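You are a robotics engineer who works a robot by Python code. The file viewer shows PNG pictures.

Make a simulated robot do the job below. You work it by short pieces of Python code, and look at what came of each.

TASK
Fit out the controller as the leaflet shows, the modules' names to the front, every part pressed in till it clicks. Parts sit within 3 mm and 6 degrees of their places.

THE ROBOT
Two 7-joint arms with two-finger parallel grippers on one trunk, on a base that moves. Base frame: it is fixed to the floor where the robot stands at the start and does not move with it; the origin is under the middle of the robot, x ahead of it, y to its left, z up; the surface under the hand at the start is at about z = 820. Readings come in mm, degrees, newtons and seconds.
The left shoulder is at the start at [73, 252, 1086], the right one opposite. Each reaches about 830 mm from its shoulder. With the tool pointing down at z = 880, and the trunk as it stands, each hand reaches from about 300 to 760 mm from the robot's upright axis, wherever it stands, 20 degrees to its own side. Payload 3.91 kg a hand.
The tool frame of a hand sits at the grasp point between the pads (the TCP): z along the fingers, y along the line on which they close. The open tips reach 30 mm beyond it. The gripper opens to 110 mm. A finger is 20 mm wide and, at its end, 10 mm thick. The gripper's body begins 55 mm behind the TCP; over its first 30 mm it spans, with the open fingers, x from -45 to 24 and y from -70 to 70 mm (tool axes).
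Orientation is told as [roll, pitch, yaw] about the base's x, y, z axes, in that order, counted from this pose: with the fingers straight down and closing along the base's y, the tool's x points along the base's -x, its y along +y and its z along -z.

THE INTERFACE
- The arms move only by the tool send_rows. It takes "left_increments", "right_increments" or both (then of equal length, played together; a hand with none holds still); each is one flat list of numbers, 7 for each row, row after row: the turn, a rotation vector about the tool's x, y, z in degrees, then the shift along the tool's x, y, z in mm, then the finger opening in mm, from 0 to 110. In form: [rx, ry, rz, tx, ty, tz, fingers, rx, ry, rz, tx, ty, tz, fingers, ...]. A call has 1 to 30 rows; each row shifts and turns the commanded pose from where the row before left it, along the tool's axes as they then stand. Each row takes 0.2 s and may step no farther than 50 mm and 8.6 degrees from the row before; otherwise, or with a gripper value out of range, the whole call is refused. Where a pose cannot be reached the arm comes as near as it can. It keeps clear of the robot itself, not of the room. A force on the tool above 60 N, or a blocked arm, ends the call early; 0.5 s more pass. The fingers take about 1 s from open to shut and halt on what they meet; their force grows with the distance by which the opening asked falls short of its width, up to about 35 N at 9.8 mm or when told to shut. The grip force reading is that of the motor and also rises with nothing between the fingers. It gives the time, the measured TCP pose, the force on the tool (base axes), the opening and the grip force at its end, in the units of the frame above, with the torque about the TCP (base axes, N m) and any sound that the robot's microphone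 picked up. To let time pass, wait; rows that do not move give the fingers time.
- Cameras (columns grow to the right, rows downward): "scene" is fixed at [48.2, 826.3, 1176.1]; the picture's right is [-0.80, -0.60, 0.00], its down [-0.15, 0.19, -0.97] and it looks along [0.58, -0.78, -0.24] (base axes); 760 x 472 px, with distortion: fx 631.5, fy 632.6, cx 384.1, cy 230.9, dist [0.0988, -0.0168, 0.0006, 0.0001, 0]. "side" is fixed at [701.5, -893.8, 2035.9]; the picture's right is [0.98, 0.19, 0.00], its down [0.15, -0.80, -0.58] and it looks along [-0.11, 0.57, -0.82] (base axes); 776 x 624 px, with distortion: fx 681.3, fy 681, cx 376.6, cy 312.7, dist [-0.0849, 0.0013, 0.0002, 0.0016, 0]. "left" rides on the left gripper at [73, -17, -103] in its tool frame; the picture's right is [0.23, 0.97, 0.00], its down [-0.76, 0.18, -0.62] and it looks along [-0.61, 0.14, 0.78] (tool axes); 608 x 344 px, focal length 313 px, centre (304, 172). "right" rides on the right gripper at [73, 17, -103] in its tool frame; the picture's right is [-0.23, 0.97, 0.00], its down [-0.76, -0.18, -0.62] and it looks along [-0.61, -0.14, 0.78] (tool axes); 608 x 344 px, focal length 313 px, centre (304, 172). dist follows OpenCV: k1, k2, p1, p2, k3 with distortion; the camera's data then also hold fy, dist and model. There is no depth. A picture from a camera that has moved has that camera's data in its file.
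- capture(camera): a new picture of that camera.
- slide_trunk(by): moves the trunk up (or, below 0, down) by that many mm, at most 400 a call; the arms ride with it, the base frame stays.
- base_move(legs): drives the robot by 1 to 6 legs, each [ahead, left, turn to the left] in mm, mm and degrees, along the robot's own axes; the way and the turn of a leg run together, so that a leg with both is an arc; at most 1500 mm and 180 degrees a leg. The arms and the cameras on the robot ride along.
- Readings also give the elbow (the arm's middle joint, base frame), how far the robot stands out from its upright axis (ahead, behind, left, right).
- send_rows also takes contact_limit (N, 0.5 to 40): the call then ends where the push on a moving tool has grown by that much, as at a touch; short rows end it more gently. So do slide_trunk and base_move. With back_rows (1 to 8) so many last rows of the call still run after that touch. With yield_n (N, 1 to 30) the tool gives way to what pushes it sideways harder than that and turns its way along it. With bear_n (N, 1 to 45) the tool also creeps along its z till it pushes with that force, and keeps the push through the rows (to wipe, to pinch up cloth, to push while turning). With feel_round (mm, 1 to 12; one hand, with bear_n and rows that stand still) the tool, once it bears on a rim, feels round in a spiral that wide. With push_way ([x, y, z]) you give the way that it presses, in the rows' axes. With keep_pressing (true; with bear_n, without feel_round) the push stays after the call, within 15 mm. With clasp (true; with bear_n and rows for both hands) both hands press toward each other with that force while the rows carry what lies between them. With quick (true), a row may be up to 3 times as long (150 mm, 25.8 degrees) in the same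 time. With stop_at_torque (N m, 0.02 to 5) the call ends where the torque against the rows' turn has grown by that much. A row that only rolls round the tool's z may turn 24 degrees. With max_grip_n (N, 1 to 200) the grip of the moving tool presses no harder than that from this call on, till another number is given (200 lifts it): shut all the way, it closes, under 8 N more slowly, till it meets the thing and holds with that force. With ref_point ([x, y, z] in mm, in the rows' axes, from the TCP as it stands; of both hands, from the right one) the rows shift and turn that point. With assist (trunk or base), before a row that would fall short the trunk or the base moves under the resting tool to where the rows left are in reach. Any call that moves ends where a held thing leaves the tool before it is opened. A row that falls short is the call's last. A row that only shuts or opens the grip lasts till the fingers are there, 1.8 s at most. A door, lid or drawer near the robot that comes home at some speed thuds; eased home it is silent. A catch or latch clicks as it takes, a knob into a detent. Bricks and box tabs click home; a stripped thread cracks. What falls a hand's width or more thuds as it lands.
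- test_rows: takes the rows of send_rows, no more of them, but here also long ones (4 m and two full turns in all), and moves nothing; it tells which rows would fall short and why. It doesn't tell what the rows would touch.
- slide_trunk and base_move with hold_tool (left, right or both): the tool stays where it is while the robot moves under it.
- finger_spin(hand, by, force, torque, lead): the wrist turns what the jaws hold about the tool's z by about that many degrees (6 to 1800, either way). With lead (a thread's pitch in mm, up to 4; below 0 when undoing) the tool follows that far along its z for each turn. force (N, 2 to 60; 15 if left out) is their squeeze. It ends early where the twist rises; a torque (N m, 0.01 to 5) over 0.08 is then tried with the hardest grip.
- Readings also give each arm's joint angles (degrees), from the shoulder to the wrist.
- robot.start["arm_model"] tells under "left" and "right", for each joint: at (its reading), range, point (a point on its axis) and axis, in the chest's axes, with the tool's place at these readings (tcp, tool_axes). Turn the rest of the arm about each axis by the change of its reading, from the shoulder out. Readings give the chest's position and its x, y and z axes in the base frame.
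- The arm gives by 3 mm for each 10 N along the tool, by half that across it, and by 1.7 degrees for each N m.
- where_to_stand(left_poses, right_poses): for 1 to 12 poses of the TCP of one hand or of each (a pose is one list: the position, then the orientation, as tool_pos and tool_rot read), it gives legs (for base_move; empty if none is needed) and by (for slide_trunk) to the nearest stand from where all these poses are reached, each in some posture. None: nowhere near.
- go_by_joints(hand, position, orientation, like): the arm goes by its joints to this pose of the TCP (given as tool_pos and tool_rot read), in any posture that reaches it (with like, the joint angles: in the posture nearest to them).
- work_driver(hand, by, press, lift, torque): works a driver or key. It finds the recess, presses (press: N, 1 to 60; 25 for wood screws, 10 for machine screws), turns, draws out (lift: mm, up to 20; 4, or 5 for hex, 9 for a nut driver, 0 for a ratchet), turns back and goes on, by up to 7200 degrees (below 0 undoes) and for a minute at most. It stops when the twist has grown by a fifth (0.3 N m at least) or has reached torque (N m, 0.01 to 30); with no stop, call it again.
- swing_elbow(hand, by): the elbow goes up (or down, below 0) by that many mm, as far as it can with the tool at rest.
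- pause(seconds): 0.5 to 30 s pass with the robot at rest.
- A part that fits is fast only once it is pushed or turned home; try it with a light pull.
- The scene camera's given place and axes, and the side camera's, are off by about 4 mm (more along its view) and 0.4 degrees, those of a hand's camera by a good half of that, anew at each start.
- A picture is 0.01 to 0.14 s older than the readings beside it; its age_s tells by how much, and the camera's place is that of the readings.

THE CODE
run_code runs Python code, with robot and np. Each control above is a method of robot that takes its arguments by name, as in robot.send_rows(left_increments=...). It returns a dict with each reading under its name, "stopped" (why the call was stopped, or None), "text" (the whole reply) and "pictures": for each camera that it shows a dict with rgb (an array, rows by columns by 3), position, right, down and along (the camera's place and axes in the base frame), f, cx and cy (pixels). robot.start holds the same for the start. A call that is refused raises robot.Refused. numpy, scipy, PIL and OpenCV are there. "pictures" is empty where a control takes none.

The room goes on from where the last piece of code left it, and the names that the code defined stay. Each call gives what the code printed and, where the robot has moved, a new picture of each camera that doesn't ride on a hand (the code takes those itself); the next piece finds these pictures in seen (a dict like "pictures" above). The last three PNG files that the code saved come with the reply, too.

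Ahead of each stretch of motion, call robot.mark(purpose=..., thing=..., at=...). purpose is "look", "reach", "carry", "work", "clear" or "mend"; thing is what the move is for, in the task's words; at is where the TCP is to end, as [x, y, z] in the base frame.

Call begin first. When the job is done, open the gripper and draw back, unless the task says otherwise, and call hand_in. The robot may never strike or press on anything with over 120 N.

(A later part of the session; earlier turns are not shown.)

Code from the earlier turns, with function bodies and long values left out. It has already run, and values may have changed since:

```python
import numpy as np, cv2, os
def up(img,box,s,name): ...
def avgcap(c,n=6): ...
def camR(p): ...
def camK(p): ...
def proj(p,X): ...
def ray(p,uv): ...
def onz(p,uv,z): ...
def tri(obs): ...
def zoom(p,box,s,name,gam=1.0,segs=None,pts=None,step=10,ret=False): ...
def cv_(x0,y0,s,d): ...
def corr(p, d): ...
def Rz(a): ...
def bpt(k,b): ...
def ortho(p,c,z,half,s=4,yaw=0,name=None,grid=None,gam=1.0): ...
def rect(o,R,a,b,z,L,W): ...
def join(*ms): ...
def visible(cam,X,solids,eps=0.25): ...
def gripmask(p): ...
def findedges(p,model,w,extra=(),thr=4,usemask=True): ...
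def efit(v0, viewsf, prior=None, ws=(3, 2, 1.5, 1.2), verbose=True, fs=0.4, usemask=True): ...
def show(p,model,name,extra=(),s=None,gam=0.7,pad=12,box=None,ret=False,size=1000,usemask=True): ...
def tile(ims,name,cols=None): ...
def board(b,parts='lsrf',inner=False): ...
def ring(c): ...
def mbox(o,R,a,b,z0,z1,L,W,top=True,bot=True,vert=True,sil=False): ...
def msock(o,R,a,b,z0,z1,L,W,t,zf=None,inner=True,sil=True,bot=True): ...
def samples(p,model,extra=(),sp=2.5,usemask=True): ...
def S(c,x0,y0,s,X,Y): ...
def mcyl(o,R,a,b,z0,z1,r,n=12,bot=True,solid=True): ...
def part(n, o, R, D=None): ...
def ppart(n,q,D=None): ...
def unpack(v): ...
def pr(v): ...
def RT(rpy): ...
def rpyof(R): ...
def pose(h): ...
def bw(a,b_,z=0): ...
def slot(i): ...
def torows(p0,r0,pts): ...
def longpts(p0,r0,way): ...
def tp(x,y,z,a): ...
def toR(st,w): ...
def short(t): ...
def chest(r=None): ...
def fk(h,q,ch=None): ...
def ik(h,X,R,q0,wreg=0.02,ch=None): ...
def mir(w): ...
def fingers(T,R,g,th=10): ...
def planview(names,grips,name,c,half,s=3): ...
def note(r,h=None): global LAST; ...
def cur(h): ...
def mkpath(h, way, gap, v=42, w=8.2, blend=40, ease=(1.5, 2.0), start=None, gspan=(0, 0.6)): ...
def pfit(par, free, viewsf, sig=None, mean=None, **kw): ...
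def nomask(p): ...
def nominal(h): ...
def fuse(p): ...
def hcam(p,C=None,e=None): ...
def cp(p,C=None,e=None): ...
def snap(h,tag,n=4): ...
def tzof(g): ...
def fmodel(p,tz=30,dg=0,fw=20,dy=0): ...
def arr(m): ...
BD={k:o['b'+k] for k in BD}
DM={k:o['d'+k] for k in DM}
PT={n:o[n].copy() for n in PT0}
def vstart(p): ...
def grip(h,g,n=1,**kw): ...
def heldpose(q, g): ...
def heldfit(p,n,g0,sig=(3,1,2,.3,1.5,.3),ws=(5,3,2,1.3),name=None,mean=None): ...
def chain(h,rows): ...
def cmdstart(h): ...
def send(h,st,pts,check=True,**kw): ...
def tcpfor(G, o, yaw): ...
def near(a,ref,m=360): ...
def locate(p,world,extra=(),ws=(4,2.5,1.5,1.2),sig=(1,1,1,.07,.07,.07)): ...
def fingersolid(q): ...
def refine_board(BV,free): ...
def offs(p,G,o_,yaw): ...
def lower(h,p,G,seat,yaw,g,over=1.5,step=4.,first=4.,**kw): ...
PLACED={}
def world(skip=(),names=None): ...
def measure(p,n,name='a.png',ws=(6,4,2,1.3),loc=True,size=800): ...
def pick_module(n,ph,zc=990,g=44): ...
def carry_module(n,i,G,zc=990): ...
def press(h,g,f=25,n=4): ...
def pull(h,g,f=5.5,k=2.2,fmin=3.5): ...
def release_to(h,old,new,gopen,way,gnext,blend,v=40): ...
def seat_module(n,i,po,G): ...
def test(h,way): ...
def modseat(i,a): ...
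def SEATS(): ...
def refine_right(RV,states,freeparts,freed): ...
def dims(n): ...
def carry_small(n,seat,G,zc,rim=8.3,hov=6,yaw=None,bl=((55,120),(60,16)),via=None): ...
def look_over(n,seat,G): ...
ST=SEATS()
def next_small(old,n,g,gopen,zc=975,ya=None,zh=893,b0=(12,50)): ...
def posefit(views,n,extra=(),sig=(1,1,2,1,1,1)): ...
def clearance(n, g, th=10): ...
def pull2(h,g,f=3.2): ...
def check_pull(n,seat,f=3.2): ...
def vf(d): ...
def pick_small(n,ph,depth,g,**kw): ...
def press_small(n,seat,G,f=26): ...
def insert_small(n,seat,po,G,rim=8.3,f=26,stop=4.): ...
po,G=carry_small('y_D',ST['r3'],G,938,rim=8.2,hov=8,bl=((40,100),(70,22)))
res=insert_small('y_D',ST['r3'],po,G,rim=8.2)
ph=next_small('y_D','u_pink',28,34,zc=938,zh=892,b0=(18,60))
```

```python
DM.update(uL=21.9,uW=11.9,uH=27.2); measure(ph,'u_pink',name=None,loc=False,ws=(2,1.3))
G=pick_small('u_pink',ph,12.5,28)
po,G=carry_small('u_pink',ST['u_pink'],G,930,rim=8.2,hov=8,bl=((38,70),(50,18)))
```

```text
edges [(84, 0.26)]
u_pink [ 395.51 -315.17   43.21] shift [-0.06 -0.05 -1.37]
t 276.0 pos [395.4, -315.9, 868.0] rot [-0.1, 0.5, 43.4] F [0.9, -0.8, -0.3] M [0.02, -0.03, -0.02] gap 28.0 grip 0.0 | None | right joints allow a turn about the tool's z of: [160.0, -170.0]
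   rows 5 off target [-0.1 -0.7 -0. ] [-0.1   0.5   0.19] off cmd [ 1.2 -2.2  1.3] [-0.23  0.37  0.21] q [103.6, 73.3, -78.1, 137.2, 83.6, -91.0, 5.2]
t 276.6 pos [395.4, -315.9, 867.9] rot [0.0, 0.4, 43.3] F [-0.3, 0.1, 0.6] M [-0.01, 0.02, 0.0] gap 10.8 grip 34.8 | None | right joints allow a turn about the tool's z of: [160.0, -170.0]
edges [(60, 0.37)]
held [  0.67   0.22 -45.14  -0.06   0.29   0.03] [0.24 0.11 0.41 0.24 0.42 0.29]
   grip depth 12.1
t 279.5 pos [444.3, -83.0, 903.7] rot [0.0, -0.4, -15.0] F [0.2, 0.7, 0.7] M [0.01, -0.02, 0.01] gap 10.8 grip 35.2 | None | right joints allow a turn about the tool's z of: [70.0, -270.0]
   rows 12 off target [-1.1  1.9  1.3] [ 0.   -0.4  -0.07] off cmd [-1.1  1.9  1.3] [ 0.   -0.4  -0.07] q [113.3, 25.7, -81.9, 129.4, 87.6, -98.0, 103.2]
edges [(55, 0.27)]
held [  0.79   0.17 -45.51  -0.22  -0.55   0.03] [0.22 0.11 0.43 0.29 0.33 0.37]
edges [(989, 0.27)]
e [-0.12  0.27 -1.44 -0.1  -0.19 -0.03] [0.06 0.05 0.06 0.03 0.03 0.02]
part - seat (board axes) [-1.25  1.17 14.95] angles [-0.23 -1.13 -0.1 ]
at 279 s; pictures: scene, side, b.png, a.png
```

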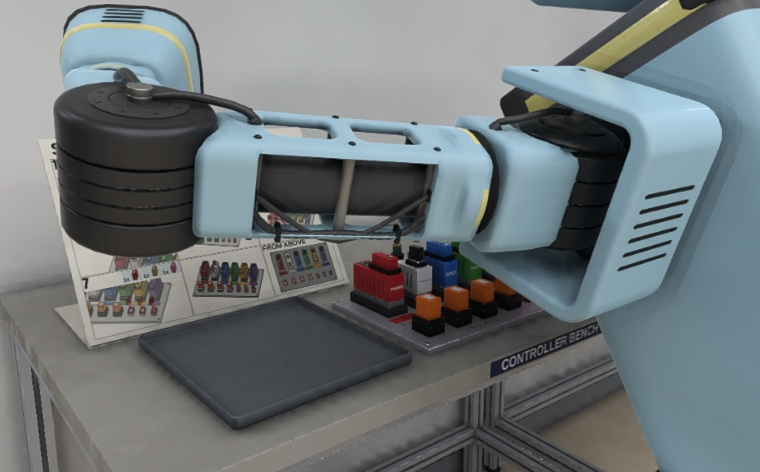

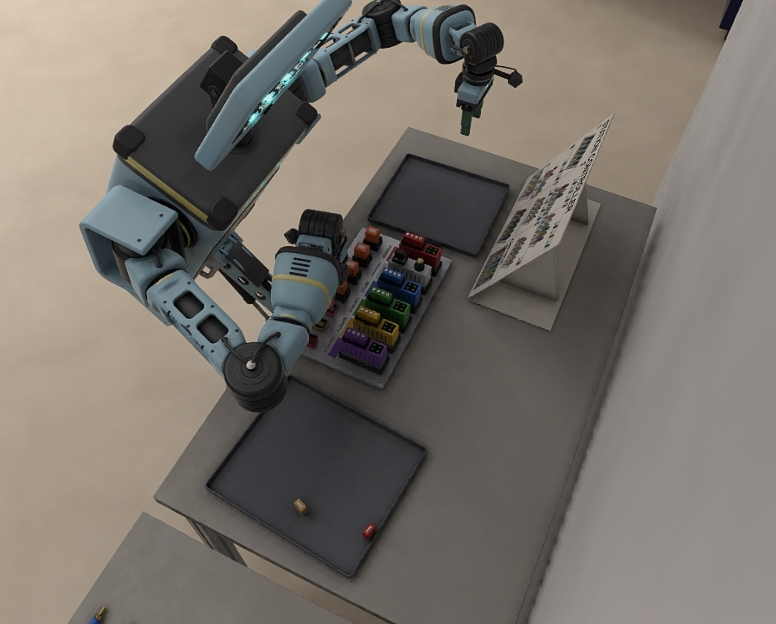

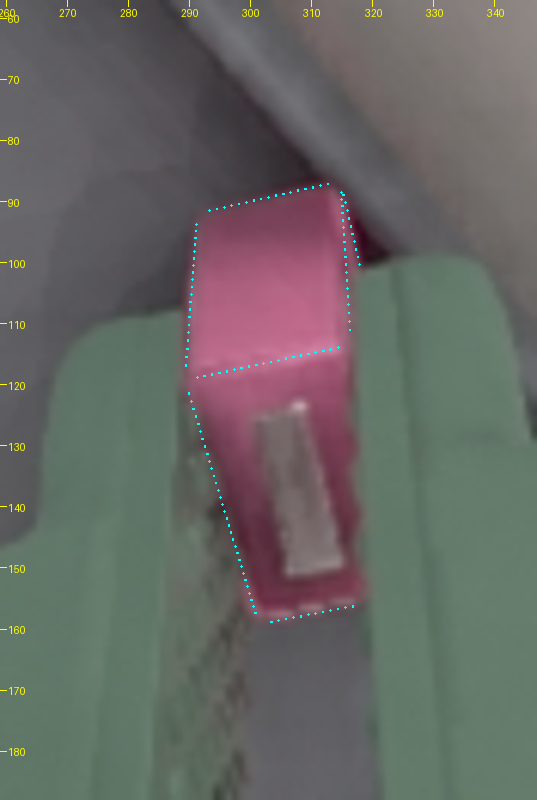

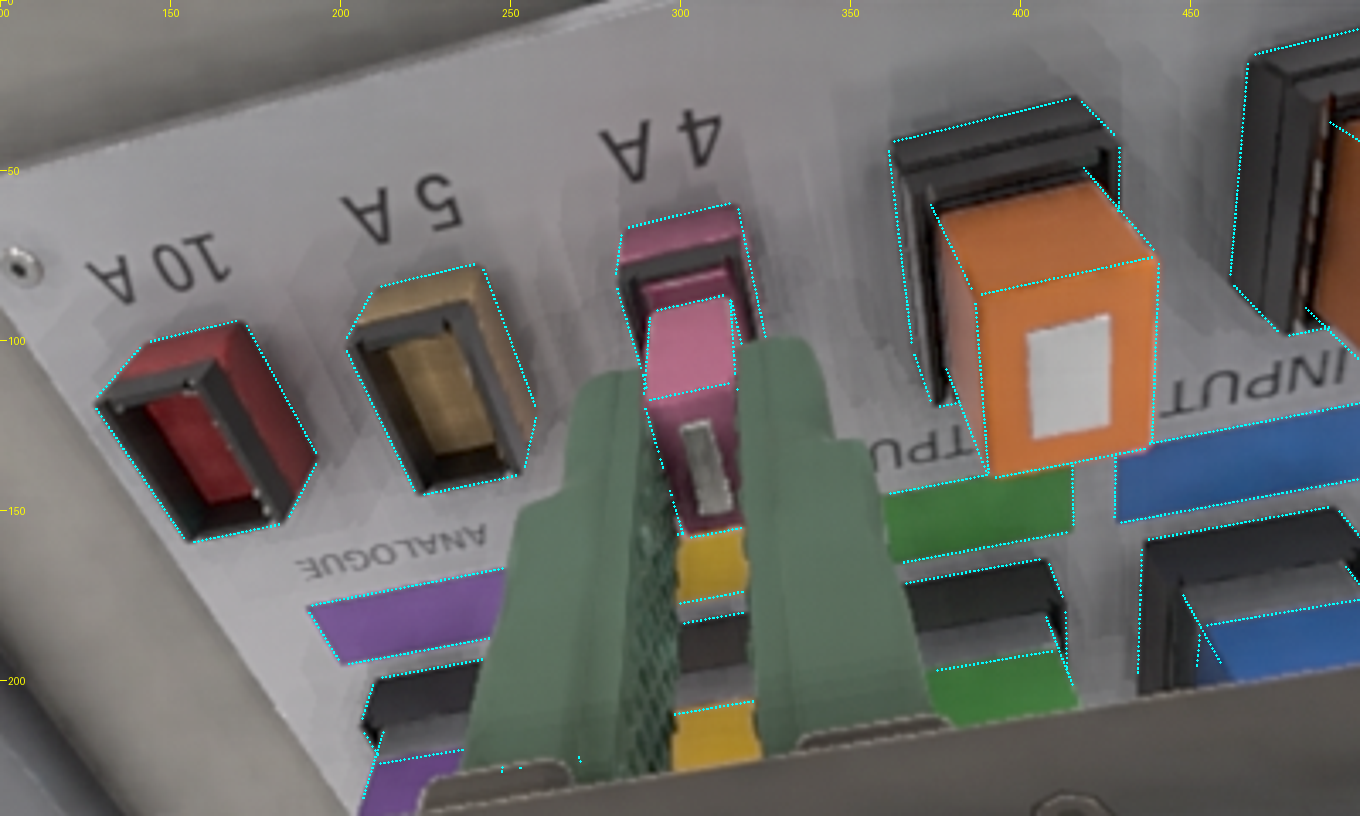

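```python
print(cur('right'))
print(po,G)
print(ST['u_pink'],ST['u_tan'],ST['u_red'])
print(PT['u_tan'],PT['u_red'])
```

```text
(array([444.3, -83. , 903.7]), array([  0. ,  -0.4, -15. ]))
{'position': array([ 376.9,  -48.6, 1004.6]), 'right': array([0.47, 0.88, 0.  ]), 'down': array([ 0.69, -0.37,  0.63]), 'along': array([ 0.55, -0.29, -0.78]), 'f': 313.2, 'cx': 304.0, 'cy': 172.0, 'age_s': 0.041, 'rgb': array([[[115, 109, 103],
        [115, 109, 104],
        [116, 110, 104],
        ...,
        [ 17,  16,  17],
        [ 17,  15,  16],
        [ 17,  15,  17]],

       [[118, 112, 106],
        [118, 112, 106],
        [117, 111, 105],
        ...,
        [ 16,  15,  16],
        [ 16,  15,  16],
        [ 16,  15,  16]],

       [[119, 114, 107],
        [118, 113, 106],
        [118, 112, 106],
        ...,
        [ 16,  16,  16],
        [ 17,  16,  17],
        [ 16,  15,  16]],

       ...,

       [[ 84,  84,  89],
        [ 87,  88,  92],
        [ 91,  91,  96],
        ...,
        [112, 128, 129],
        [113, 129, 130],
        [113, 129, 131]],

       [[ 78,  78,  83],
        [ 80,  81,  85],
        [ 84,  84,  88],
        ...,
        [112, 129, 130],
        [113, 129, 130],
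        [113, 130, 131]],

       [[ 73,  72,  77],
        [ 75,  74,  79],
        [ 76,  77,  81],
        ...,
        [112, 128, 129],
        [112, 129, 129],
        [113, 130, 130]]], shape=(344, 608, 3), dtype=uint8), 'hand': 'right', 'mask': array([[False, False, False, ..., False, False, False],
       [False, False, False, ..., False, False, False],
       [False, False, False, ..., False, False, False],
       ...,
       [ True,  True,  True, ...,  True,  True,  True],
       [ True,  True,  True, ...,  True,  True,  True],
       [ True,  True,  True, ...,  True,  True,  True]], shape=(344, 608)), 'T': array([444.3, -83. , 903.7]), 'R': array([[-0.97,  0.26,  0.01],
       [ 0.26,  0.97, -0.  ],
       [-0.01, -0.  , -1.  ]]), 'gap': 10.8, 'fl': array([[[115.32, 109.32, 103.42],
        [115.4 , 109.4 , 104.11],
        [115.82, 109.93, 104.12],
        ...,
        [ 16.81,  15.81,  16.71],
        [ 16.89,  15.1 ,  16.19],
        [ 16.89,  15.  ,  16.8 ]],

       [[117.78, 111.88, 105.79],
        [117.62, 111.71, 105.7 ],
        [116.95, 111.06, 105.07],
        ...,
        [ 16.2 ,  15.29,  16.18],
        [ 16.19,  15.11,  16.11],
        [ 16.12,  15.01,  16.11]],

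       [[118.89, 113.69, 106.8 ],
        [118.09, 112.89, 106.08],
        [117.8 , 111.99, 105.81],
        ...,
        [ 16.29,  15.82,  16.12],
        [ 16.71,  15.79,  16.7 ],
        [ 16.1 ,  15.1 ,  16.1 ]],

       ...,

       [[ 84.33,  84.51,  89.42],
        [ 87.18,  87.81,  92.1 ],
        [ 90.71,  90.8 ,  95.62],
        ...,
        [112.18, 128.27, 129.18],
        [112.92, 128.93, 130.  ],
        [113.1 , 129.1 , 130.8 ]],

       [[ 78.33,  78.32,  83.23],
        [ 80.38,  81.  ,  85.2 ],
        [ 83.8 ,  83.99,  88.17],
        ...,
        [112.  , 128.73, 129.63],
        [112.81, 129.07, 129.99],
        [112.99, 129.8 , 130.79]],

       [[ 73.75,  72.87,  77.86],
        [ 75.46,  74.85,  79.66],
        [ 76.94,  77.75,  81.76],
        ...,
        [111.9 , 128.19, 129.08],
        [112.19, 129.01, 129.21],
        [112.9 , 129.89, 130.  ]]], shape=(344, 608, 3)), 'tag': 'u_pink_over', 'cam': 'right', 'Tm': array([444.04, -83.53, 902.98]), 'Rm': array([[-0.97,  0.26,  0.01],
       [ 0.26,  0.97, -0.  ],
       [-0.01,  0.  , -1.  ]]), 'e': array([-0.12,  0.27, -1.44, -0.1 , -0.19, -0.03])} [  0.79   0.17 -45.51  -0.22  -0.55   0.03]
[446.07 -84.87 841.1 ] [ 434.74 -127.44  841.1 ] [ 423.42 -170.01  841.1 ]
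[ 494.8  -519.2   -35.53] [ 623.81 -538.71   60.96]
at 279 s; pictures: none, as the robot has not moved
```

```python
res=insert_small('u_pink',ST['u_pink'],po,G,rim=8.2); print(res[0],res[1])
assert res[0]
check_pull('u_pink',ST['u_pink'])
```

```text
t 280.6 pos [445.3, -86.2, 893.3] rot [0.0, 0.2, -15.1] F [-1.1, -0.2, 5.0] M [-0.02, 0.04, 0.01] gap 10.8 grip 35.1 | None | right joints allow a turn about the tool's z of: [70.0, -270.0]
   rows 4 off target [ 0.  -1.4  2.7] [ 0.   0.2 -0.2] off cmd [-1.3  0.3  1.8] [-0.02 -0.38 -0.29] q [112.3, 26.0, -82.7, 128.8, 86.6, -97.5, 102.3]
   above seat 6.7 seat TCP [445.26 -84.84 886.61]
t 281.6 pos [445.5, -84.5, 888.1] rot [0.0, 0.1, -15.0] F [-1.4, -2.8, 25.8] M [-0.09, 0.15, 0.0] gap 10.8 grip 35.8 | None | right joints allow a turn about the tool's z of: [70.0, -270.0] / heard: snap
   mean [-1.12, -1.7, 14.8]
edges [(59, 0.31)]
held [  0.72   0.26 -45.64  -0.23  -0.6    0.06] [0.18 0.1  0.27 0.24 0.32 0.28]
edges [(888, 0.28)]
e [-0.39  0.35 -0.72 -0.09 -0.16 -0.03] [0.05 0.04 0.05 0.03 0.03 0.02]
part - seat (board axes) [-0.54  0.52  0.48] angles [-0.33 -0.75 -0.04]
True [-0.54  0.52  0.48]
t 282.9 pos [445.7, -84.6, 888.4] rot [0.0, 0.3, -15.1] F [0.7, -0.5, -2.0] M [0.02, 0.02, 0.02] gap 10.8 grip 34.9 | None | right joints allow a turn about the tool's z of: [70.0, -270.0]
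   pull: d 11.4 mean force [-0.06, 0.43, -2.43] rise 0.3
t 284.0 pos [445.7, -84.6, 888.4] rot [0.0, 0.3, -15.1] F [-0.7, -0.2, -2.3] M [0.02, 0.02, 0.03] gap 10.8 grip 34.8 | None | right joints allow a turn about the tool's z of: [70.0, -270.0]
   pull: d 0.7 mean force [-0.06, 0.25, -2.96] rise 0.3
t 285.1 pos [445.7, -84.6, 888.5] rot [-0.2, 0.3, -15.0] F [-0.2, -0.2, -5.5] M [0.05, -0.01, -0.01] gap 10.8 grip 35.0 | None | right joints allow a turn about the tool's z of: [70.0, -270.0]
   pull: d 0.4 mean force [-0.1, 0.59, -5.93] rise 0.4
at 285 s; pictures: scene, side, c.png
```

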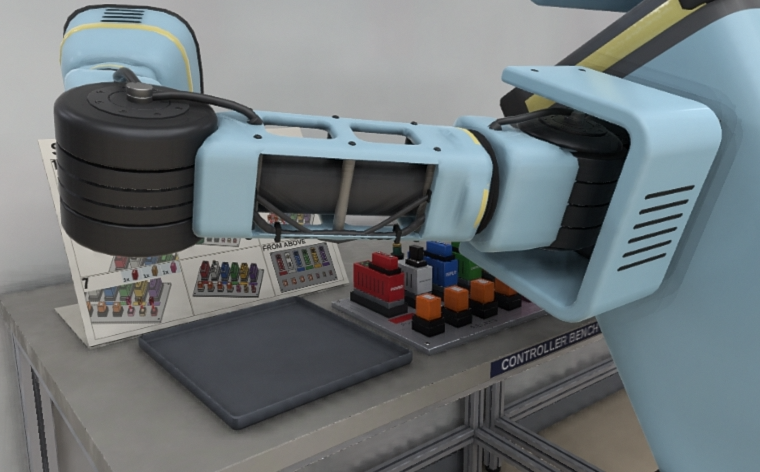

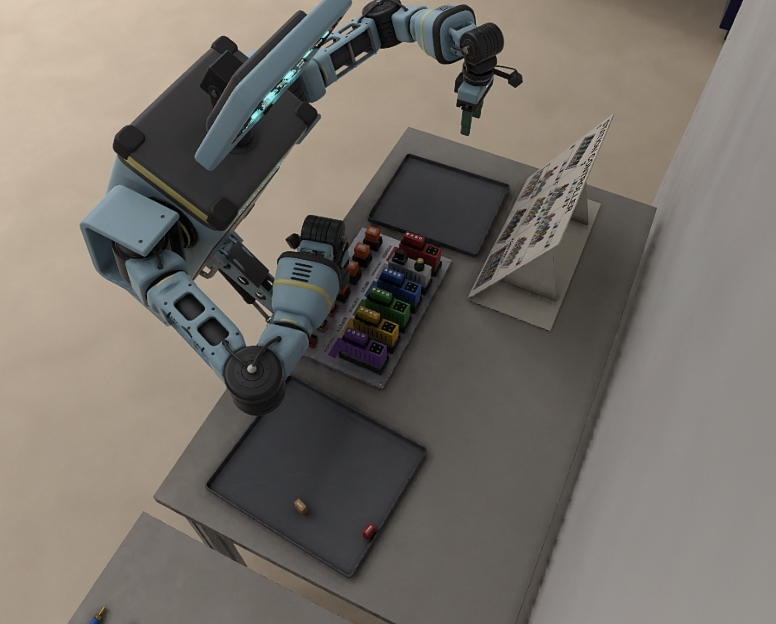

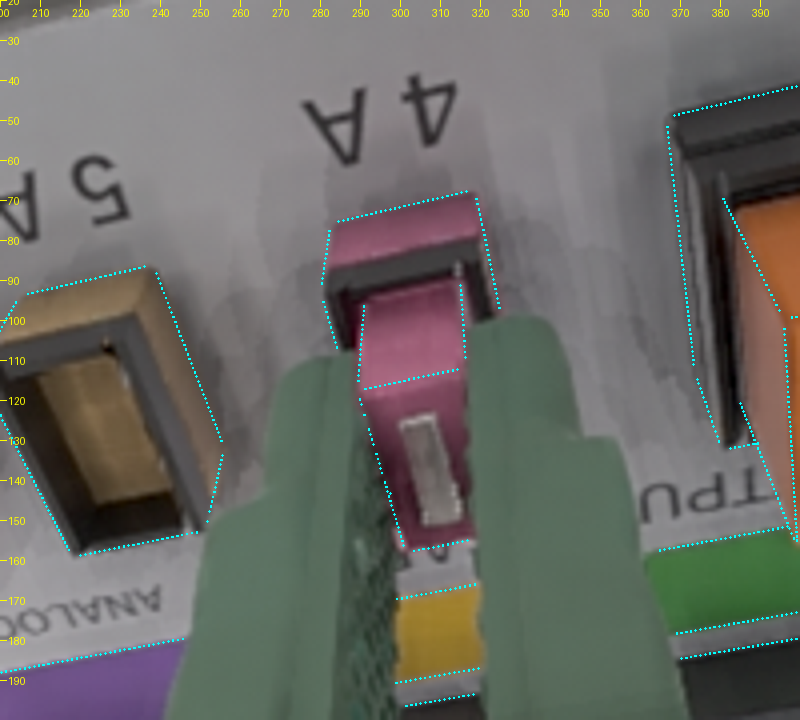

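```python
print(BD, DM)
for k,v in PLACED.items(): print(k,np.round(v,1), dims(k))
print(dims('u_tan'),dims('u_red'))
```

```text
{'x': 531.9378917658928, 'y': -39.40576347860539, 'z': 828.3005554010458, 'yaw': -14.902169781247997, 'pitch': 56.00674956744732, 'la': -14.594504044681836, 'lw': 47.940701206789036, 'll': 17.799152152673308, 'sa': 48.555837586910336, 'sL': 97.12979304659936, 'sW': 36.943771722064675, 'sH': 14.5, 'ra': -71.8842552416131, 'rb': 145.08523915788226, 'rp': 53.98330920269253, 'rL': 36.24789217775435, 'rW': 28.98363531495358, 'rH': 21.008526555278202, 'fb': -66.01867190251151, 'fp': 44.050658670855945, 'fL': 29.418127734766685, 'fW': 19.295110900285195, 'fH': 21.124245154114213} {'zt': 823.3460761740251, 'mL': 89.5, 'mW': 29.976609719087566, 'mH': 60.0625766622552, 'mG': 21.119570411655676, 'ka': -16.3, 'kL': 51.1, 'kW': 22.841942348702997, 'kH': 8.3, 'da': 28.1, 'dL': 24.93099817297631, 'dW': 21.911950526063574, 'ca': -24.3, 'cL': 28.952196500958625, 'cW': 18.861140777334526, 'cH': 8.3, 'ba': 21.8, 'bR': 11.189993800767706, 'tL': 43.53594700286878, 'tW': 16.07145026193502, 'tH': 22.88281873355717, 'yL': np.float64(27.932083635902035), 'yW': np.float64(22.08427616856355), 'yH': np.float64(35.398058557550705), 'uL': 21.9, 'uW': 11.9, 'uH': 27.2, 'eL': np.float64(20.941158505783307), 'eW': np.float64(11.504199482698134), 'eH': np.float64(29.16371494366032), 'oR': 6.9, 'oH': 24.5}
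m_red [615.   83.4 -14.9 830.1] (89.5, 29.976609719087566, 60.0625766622552)
m_white [600.6  29.3 -14.9 830.1] (89.5, 29.976609719087566, 60.0625766622552)
m_blue [586.2 -24.9 -14.9 830.1] (89.5, 29.976609719087566, 60.0625766622552)
m_green [571.8 -79.  -14.9 830.1] (89.5, 29.976609719087566, 60.0625766622552)
m_yellow [ 557.4 -133.1  -14.9  830.1] (89.5, 29.976609719087566, 60.0625766622552)
m_purple [ 542.9 -187.2  -14.9  830.1] (89.5, 29.976609719087566, 60.0625766622552)
t_red [599.1  87.6 -14.9 890.9] (43.53594700286878, 16.07145026193502, 22.88281873355717)
e_card [577.   35.5 -14.9 890.9] (np.float64(20.941158505783307), np.float64(11.504199482698134), np.float64(29.16371494366032))
o_bat [621.5  23.7 -14.9 890.9] (13.8, 13.8, 24.5)
t_blue [570.3 -20.6 -14.9 890.9] (43.53594700286878, 16.07145026193502, 22.88281873355717)
t_green [555.9 -74.8 -14.9 890.9] (43.53594700286878, 16.07145026193502, 22.88281873355717)
t_yellow [ 541.5 -128.9  -14.9  890.9] (43.53594700286878, 16.07145026193502, 22.88281873355717)
t_purple [ 527.1 -183.   -14.9  890.9] (43.53594700286878, 16.07145026193502, 22.88281873355717)
y_A [500.4 119.1 -14.9 841.1] (np.float64(27.932083635902035), np.float64(22.08427616856355), np.float64(35.398058557550705))
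y_B [486.5  67.  -14.9 841.1] (np.float64(27.932083635902035), np.float64(22.08427616856355), np.float64(35.398058557550705))
y_C [472.6  14.8 -14.9 841.1] (np.float64(27.932083635902035), np.float64(22.08427616856355), np.float64(35.398058557550705))
y_D [458.7 -37.4 -14.9 841.1] (np.float64(27.932083635902035), np.float64(22.08427616856355), np.float64(35.398058557550705))
u_pink [446.1 -84.9 -14.9 841.1] (21.9, 11.9, 27.2)
(21.9, 11.9, 27.2) (21.9, 11.9, 27.2)
at 285 s; pictures: none, as the robot has not moved
```

```python
ph=next_small('u_pink','u_tan',28,24,zc=942,zh=892,b0=(18,60))
print(PT['u_tan'])
```

```text
t 286.1 pos [445.0, -83.8, 888.6] rot [-0.1, 0.3, -15.0] F [-0.8, -0.7, -0.8] M [0.0, -0.02, -0.03] gap 23.7 grip 0.1 | None | right joints allow a turn about the tool's z of: [70.0, -270.0]
t 289.5 pos [497.7, -520.5, 890.3] rot [0.1, 0.4, -35.4] F [1.3, 0.4, 0.4] M [0.09, 0.0, -0.03] gap 28.2 grip 0.0 | None | right joints allow a turn about the tool's z of: [130.0, -210.0]
   rows 15 off target [ 2.9 -1.3 -1.7] [0.1  0.4  0.13] off cmd [ 2.9 -1.3 -1.7] [0.1  0.4  0.13] q [111.0, 70.5, -78.3, 91.6, 87.1, -92.7, 41.3]
edges [0]
e [0. 0. 0. 0. 0. 0.] [1.   1.   1.   0.07 0.07 0.07]
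edges [(84, 0.25)]
u_tan [ 493.9  -518.89  -35.09] shift [-0.9   0.3   0.44]
[ 493.9  -518.89  -35.09]
at 290 s; pictures: scene, side, a.png
```

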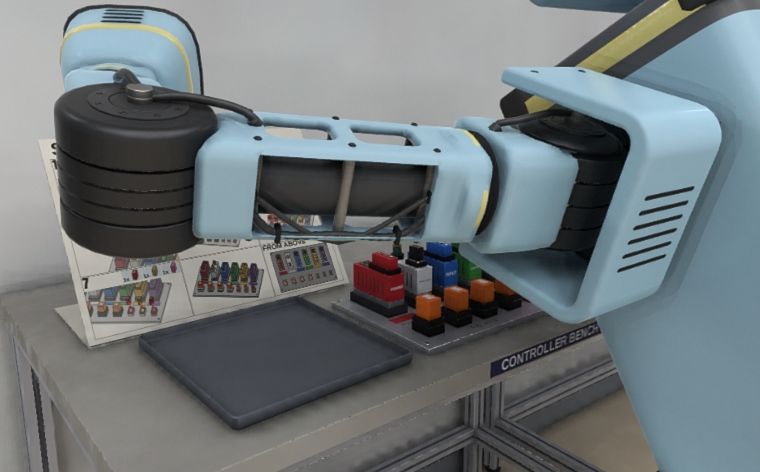

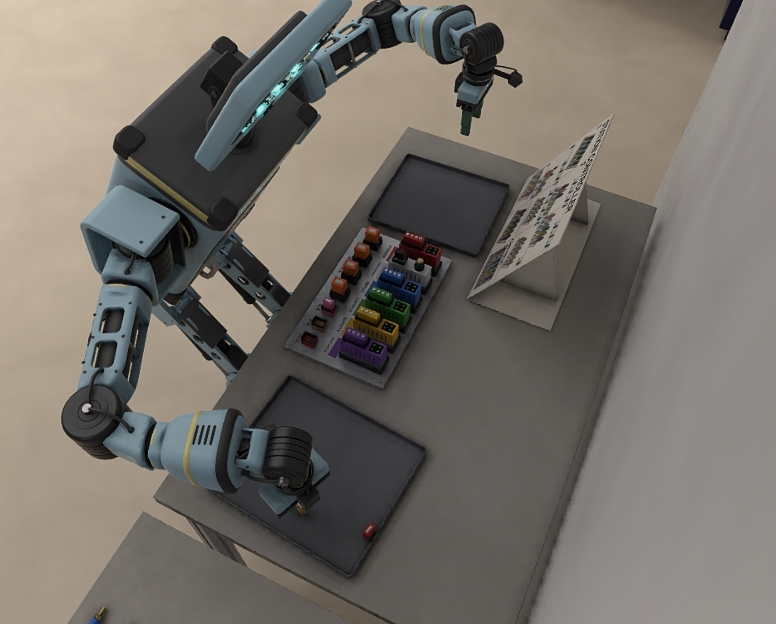

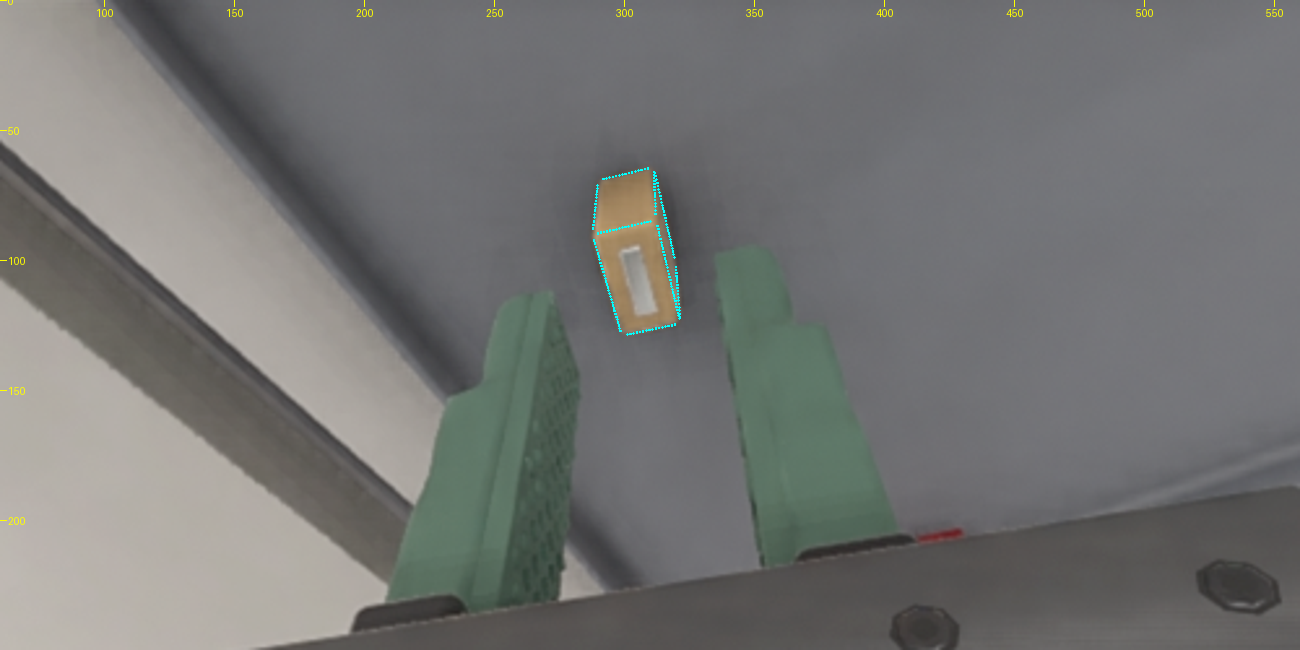

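```python
G=pick_small('u_tan',ph,13,28)
po,G=carry_small('u_tan',ST['u_tan'],G,940,rim=8.2,hov=8,bl=((45,110),(60,18)))
```

```text
t 290.6 pos [494.3, -515.8, 869.8] rot [0.0, -0.4, -35.0] F [0.3, -0.5, 0.3] M [0.0, -0.02, -0.01] gap 28.2 grip 0.1 | None | right joints allow a turn about the tool's z of: [130.0, -210.0]
   rows 4 off target [0.4 3.1 2.3] [ 0.   -0.4   0.09] off cmd [2.1 1.8 0.2] [ 0.07 -0.12  0.2 ] q [108.5, 71.1, -78.9, 93.0, 85.8, -89.5, 41.7]
t 291.4 pos [494.3, -515.8, 869.8] rot [-0.1, -0.4, -35.0] F [-0.2, -0.7, 0.7] M [-0.03, 0.02, 0.01] gap 10.9 grip 34.6 | None | right joints allow a turn about the tool's z of: [130.0, -210.0]
edges [(55, 0.26)]
held [  1.17   0.03 -46.     0.1    0.01  -0.05] [0.23 0.14 0.42 0.27 0.4  0.28]
   grip depth 11.2
t 294.9 pos [433.0, -131.1, 904.0] rot [0.1, 0.4, -15.0] F [0.5, 0.5, 0.0] M [0.01, 0.02, 0.02] gap 10.9 grip 35.1 | None | right joints allow a turn about the tool's z of: [70.0, -270.0]
   rows 15 off target [-0.6 -3.9  0.7] [ 0.1   0.4  -0.15] off cmd [-0.6 -3.9  0.7] [ 0.1   0.4  -0.15] q [115.3, 35.5, -83.2, 133.7, 89.7, -95.5, 98.3]
edges [(57, 0.28)]
held [  1.14   0.27 -46.47   0.14   0.12  -0.07] [0.22 0.11 0.42 0.3  0.34 0.36]
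edges [(923, 0.29)]
e [-0.05  0.04  0.34  0.04 -0.18 -0.04] [0.07 0.06 0.09 0.04 0.04 0.02]
part - seat (board axes) [ 0.02 -2.19 16.67] angles [ 0.34  0.32 -0.26]
at 295 s; pictures: scene, side, b.png, a.png
```

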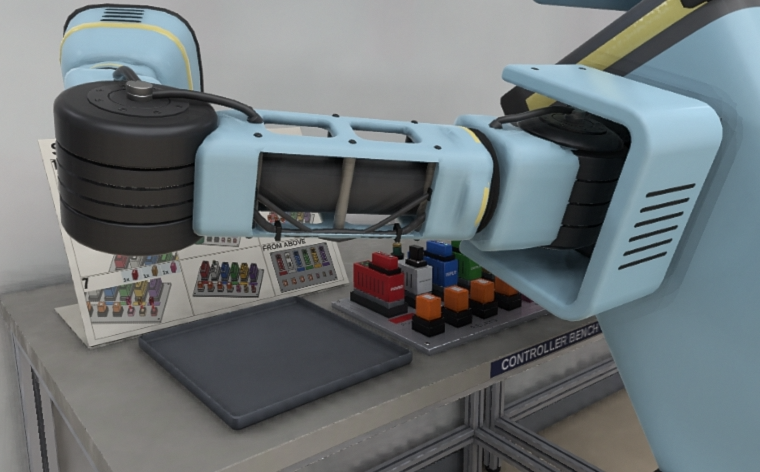

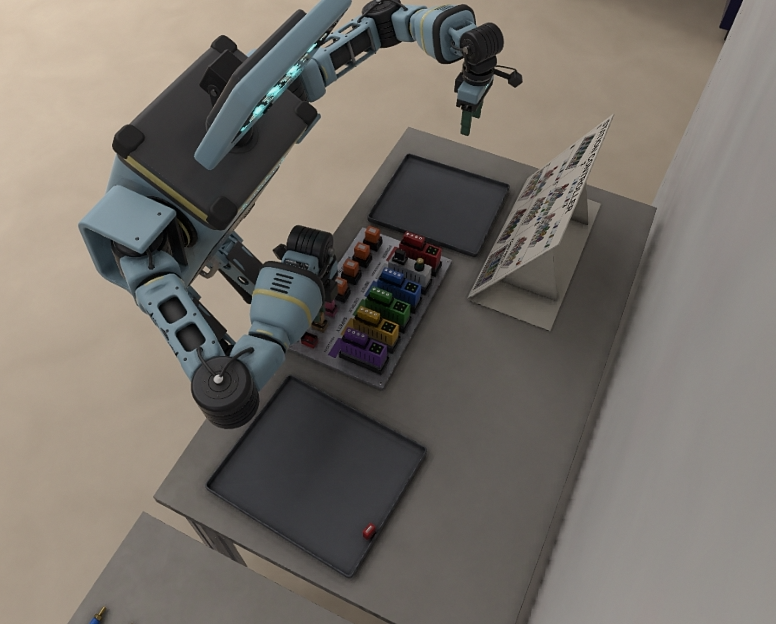

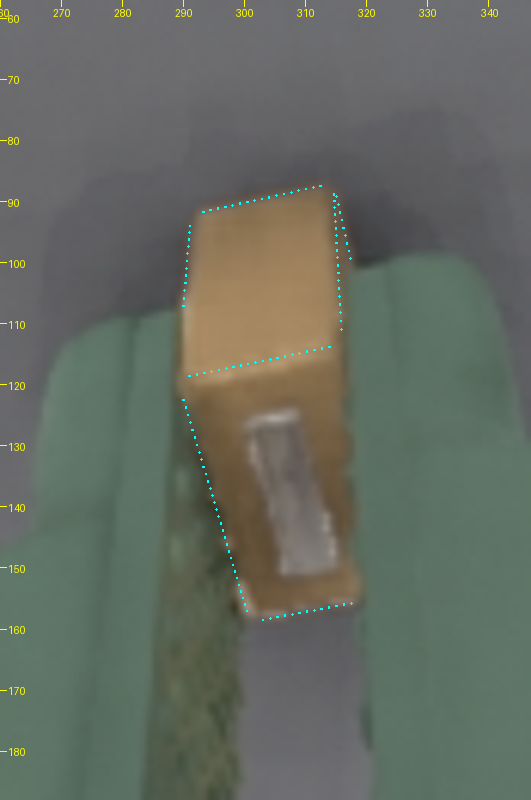

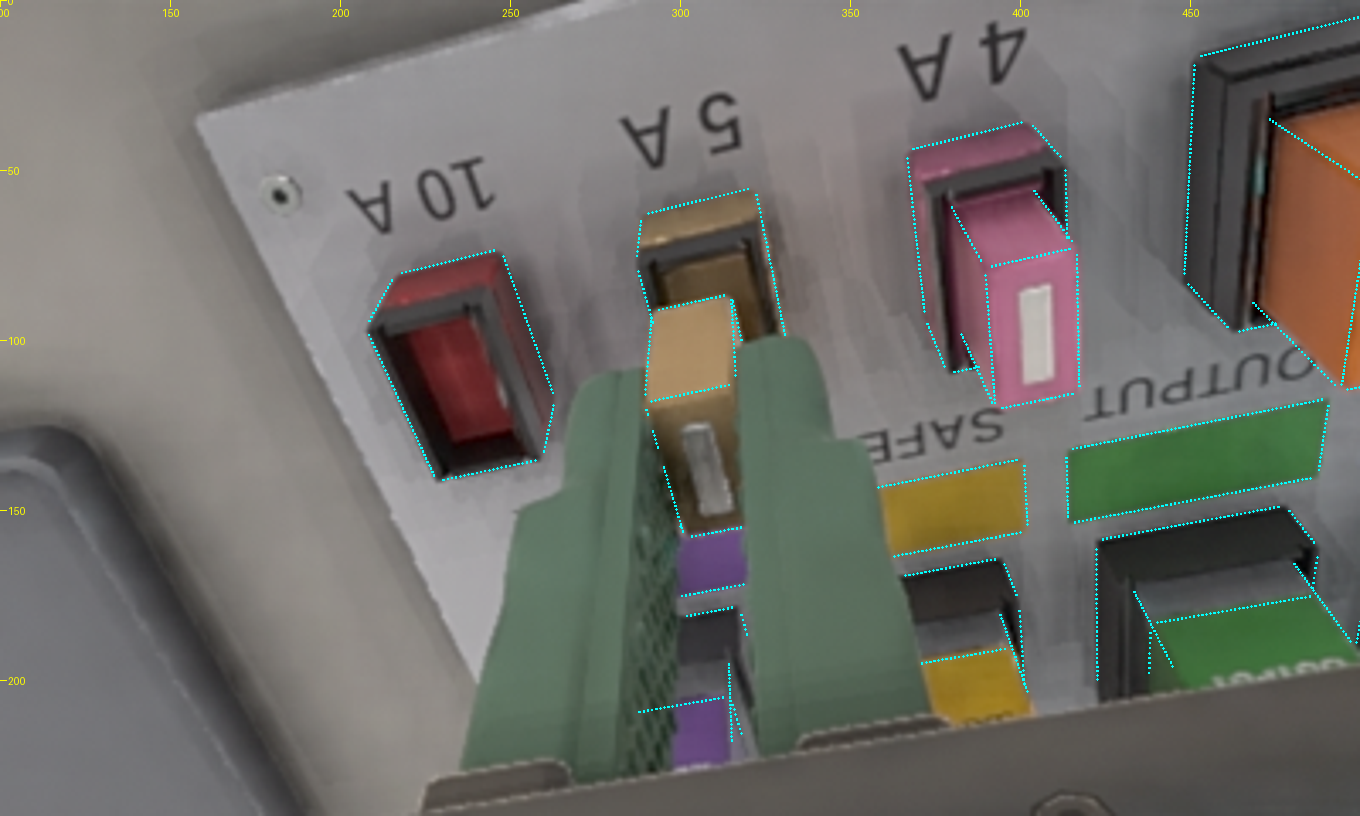

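```python
res=insert_small('u_tan',ST['u_tan'],po,G,rim=8.2); print(res[0],res[1])
assert res[0]
check_pull('u_tan',ST['u_tan'])
```

```text
t 296.0 pos [433.6, -127.1, 894.1] rot [0.1, 0.0, -14.6] F [-1.1, 1.9, 4.0] M [0.07, 0.05, 0.0] gap 10.9 grip 34.8 | None | right joints allow a turn about the tool's z of: [70.0, -270.0]
   rows 4 off target [0.  0.3 2.5] [0.1 0.  0.3] off cmd [-0.5 -2.2  3.5] [0.3  0.2  0.06] q [114.1, 35.1, -84.3, 133.7, 87.5, -95.0, 97.9]
   above seat 6.5 seat TCP [ 433.58 -127.41  887.57]
t 297.1 pos [434.4, -127.6, 887.7] rot [0.2, -0.3, -14.6] F [-4.1, 0.1, 26.5] M [-0.03, 0.11, 0.05] gap 10.9 grip 34.8 | None | right joints allow a turn about the tool's z of: [70.0, -270.0] / heard: snap
   mean [-1.62, 1.51, 14.88]
edges [(57, 0.28)]
held [  1.08   0.27 -46.54   0.13   0.15   0.04] [0.19 0.1  0.27 0.25 0.33 0.29]
edges [(816, 0.31)]
e [-0.78  0.35  0.03  0.05 -0.18  0.01] [0.06 0.05 0.07 0.03 0.04 0.02]
part - seat (board axes) [-0.24  0.27  0.01] angles [ 0.34 -0.36  0.35]
True [-0.24  0.27  0.01]
t 298.4 pos [434.5, -127.8, 888.2] rot [0.3, -0.1, -14.5] F [1.1, 3.9, -5.7] M [0.18, -0.01, -0.01] gap 10.9 grip 35.4 | None | right joints allow a turn about the tool's z of: [70.0, -270.0]
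   pull: d 11.7 mean force [0.77, 3.65, -4.86] rise 0.5
at 298 s; pictures: scene, side, c.png
```

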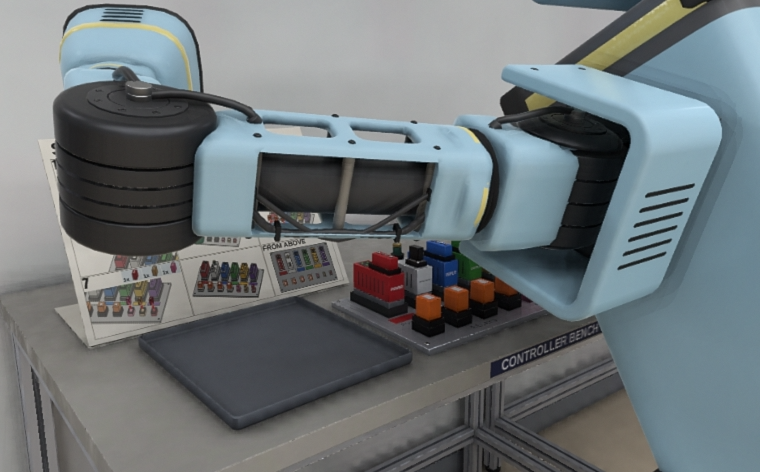

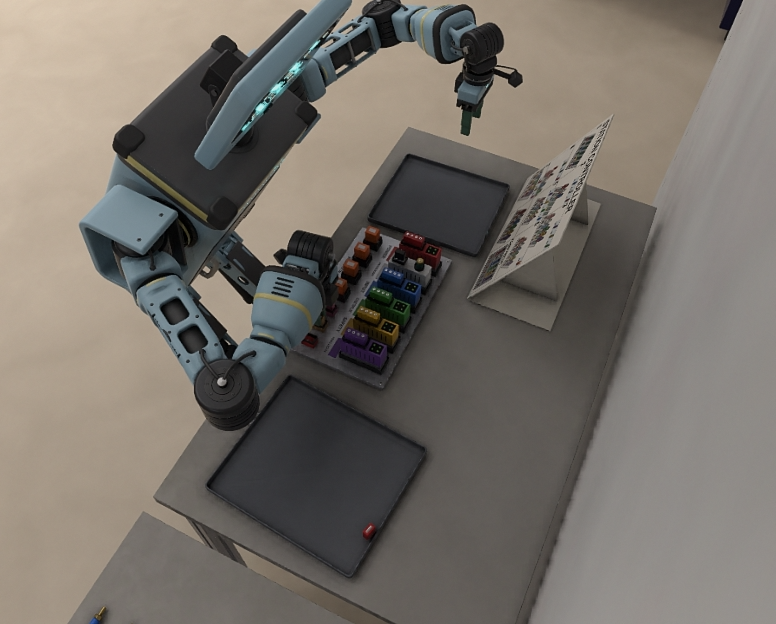

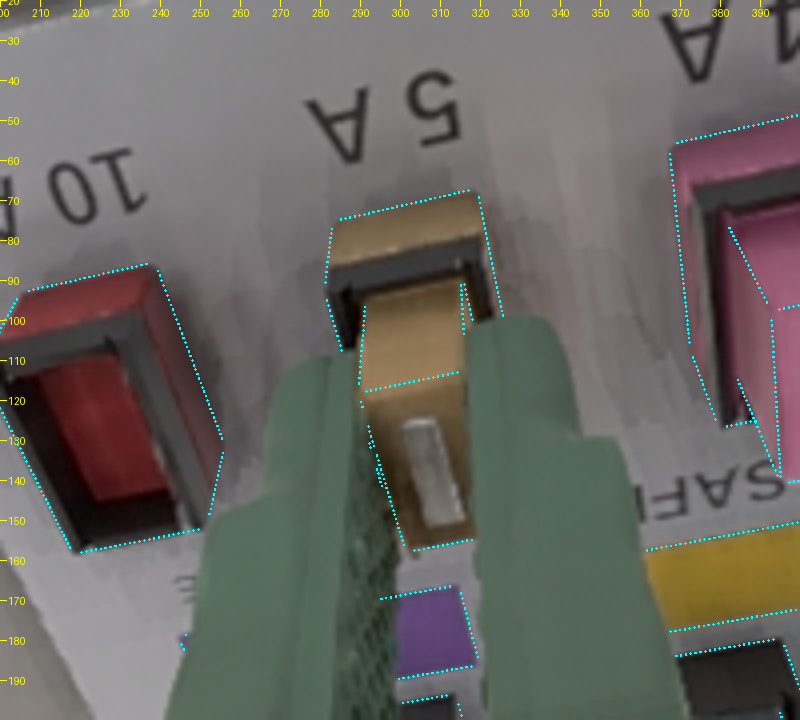

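```python
ph=next_small('u_tan','u_red',26,24,zc=955,zh=893,b0=(20,60))
print(PT['u_red'])
```

```text
t 299.4 pos [434.1, -128.1, 888.1] rot [0.3, -0.2, -14.5] F [-0.4, 0.3, 0.1] M [-0.04, -0.02, 0.01] gap 23.7 grip 0.2 | None | right joints allow a turn about the tool's z of: [70.0, -270.0]
t 303.0 pos [620.6, -540.9, 895.0] rot [0.2, 0.4, 60.9] F [-0.6, 0.0, 0.0] M [0.03, -0.04, 0.02] gap 25.1 grip 0.1 | None | right joints allow a turn about the tool's z of: [240.0, -100.0]
   rows 16 off target [-3.2 -2.2  2. ] [ 0.2   0.4  -0.06] off cmd [-3.2 -2.2  2. ] [ 0.2   0.4  -0.06] q [114.4, 45.5, -77.3, 53.0, 81.2, -94.3, -68.9]
edges [0]
e [0. 0. 0. 0. 0. 0.] [1.   1.   1.   0.07 0.07 0.07]
edges [(80, 0.2)]
u_red [ 623.47 -537.78   59.17] shift [-0.34  0.93 -1.79]
[ 623.47 -537.78   59.17]
at 303 s; pictures: scene, side, a.png
```

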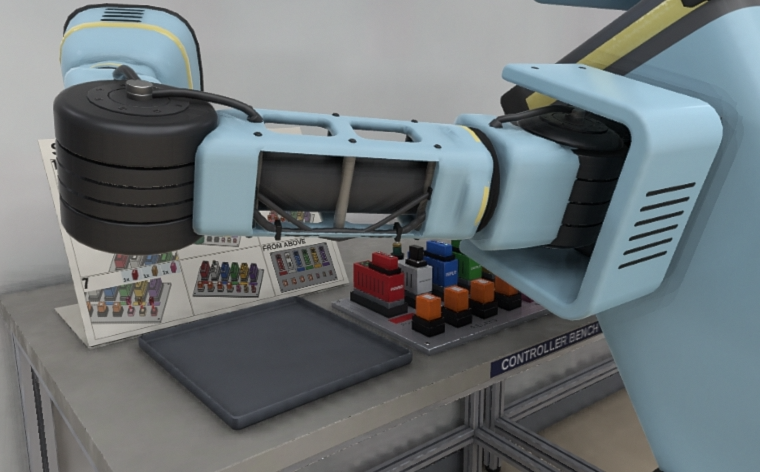

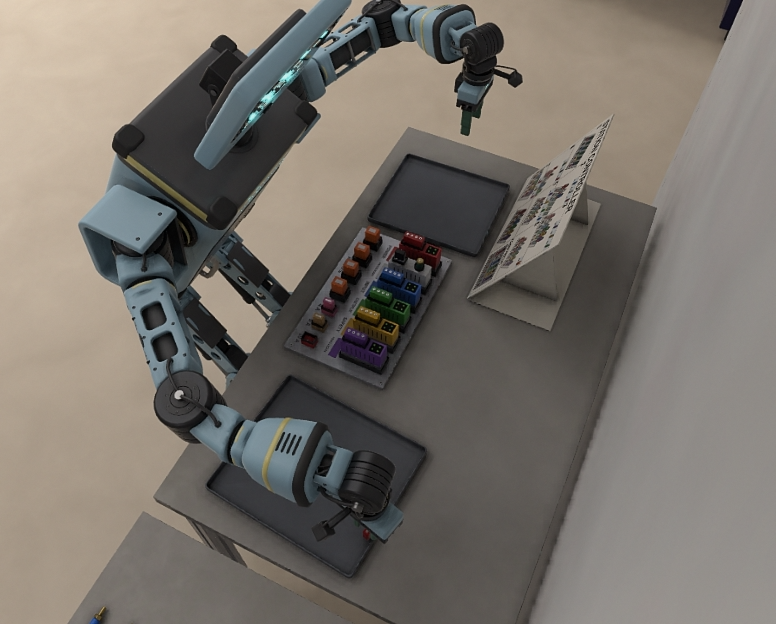

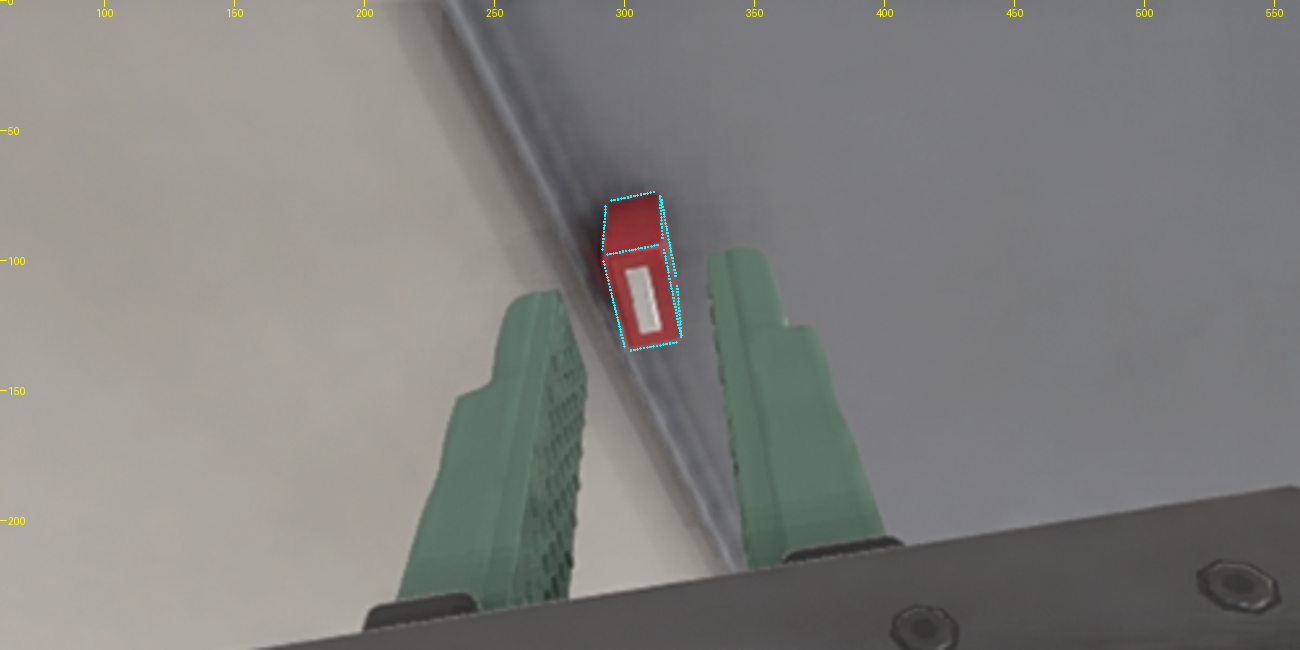

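```python
G=pick_small('u_red',ph,12.7,25)
po,G=carry_small('u_red',ST['u_red'],G,942,rim=8.2,hov=8,bl=((40,100),(60,18)))
```

```text
t 304.5 pos [625.1, -538.0, 867.2] rot [0.0, 0.1, 58.9] F [-0.8, -0.1, 0.9] M [-0.02, 0.0, 0.0] gap 25.1 grip 0.1 | None | right joints allow a turn about the tool's z of: [240.0, -100.0]
   rows 5 off target [ 1.6 -0.2 -0.6] [ 0.    0.1  -0.27] off cmd [-1.2 -2.2  1.3] [ 0.17  0.49 -0.31] q [112.8, 45.1, -79.6, 53.0, 82.5, -90.6, -66.5]
t 305.0 pos [625.1, -537.9, 866.8] rot [0.0, 0.1, 58.9] F [-0.4, -0.6, 0.8] M [0.0, 0.0, 0.02] gap 10.8 grip 34.8 | None | right joints allow a turn about the tool's z of: [240.0, -100.0]
edges [(63, 0.47)]
held [ -2.28   0.27 -43.84  -0.12   0.13   0.1 ] [0.36 0.15 0.45 0.26 0.47 0.28]
   grip depth 13.4
t 308.5 pos [424.7, -169.7, 904.2] rot [-0.2, -0.1, -15.2] F [-0.1, 0.3, 0.2] M [-0.05, 0.02, 0.01] gap 10.8 grip 34.9 | None | right joints allow a turn about the tool's z of: [80.0, -260.0]
   rows 15 off target [-0.8  1.2  3.1] [-0.2 -0.1 -0.2] off cmd [-0.8  1.2  3.1] [-0.2 -0.1 -0.2] q [113.7, 43.6, -80.9, 136.9, 89.5, -96.8, 93.1]
edges [(66, 0.25)]
held [ -1.7    0.1  -44.18  -0.33  -0.42   0.21] [0.21 0.11 0.39 0.27 0.4  0.35]
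edges [(788, 0.24)]
e [-0.06  0.21 -0.31  0.08 -0.06  0.04] [0.08 0.06 0.13 0.04 0.04 0.02]
part - seat (board axes) [-0.96  0.98 17.8 ] angles [-0.45 -0.55  0.  ]
at 308 s; pictures: scene, side, b.png, a.png
```

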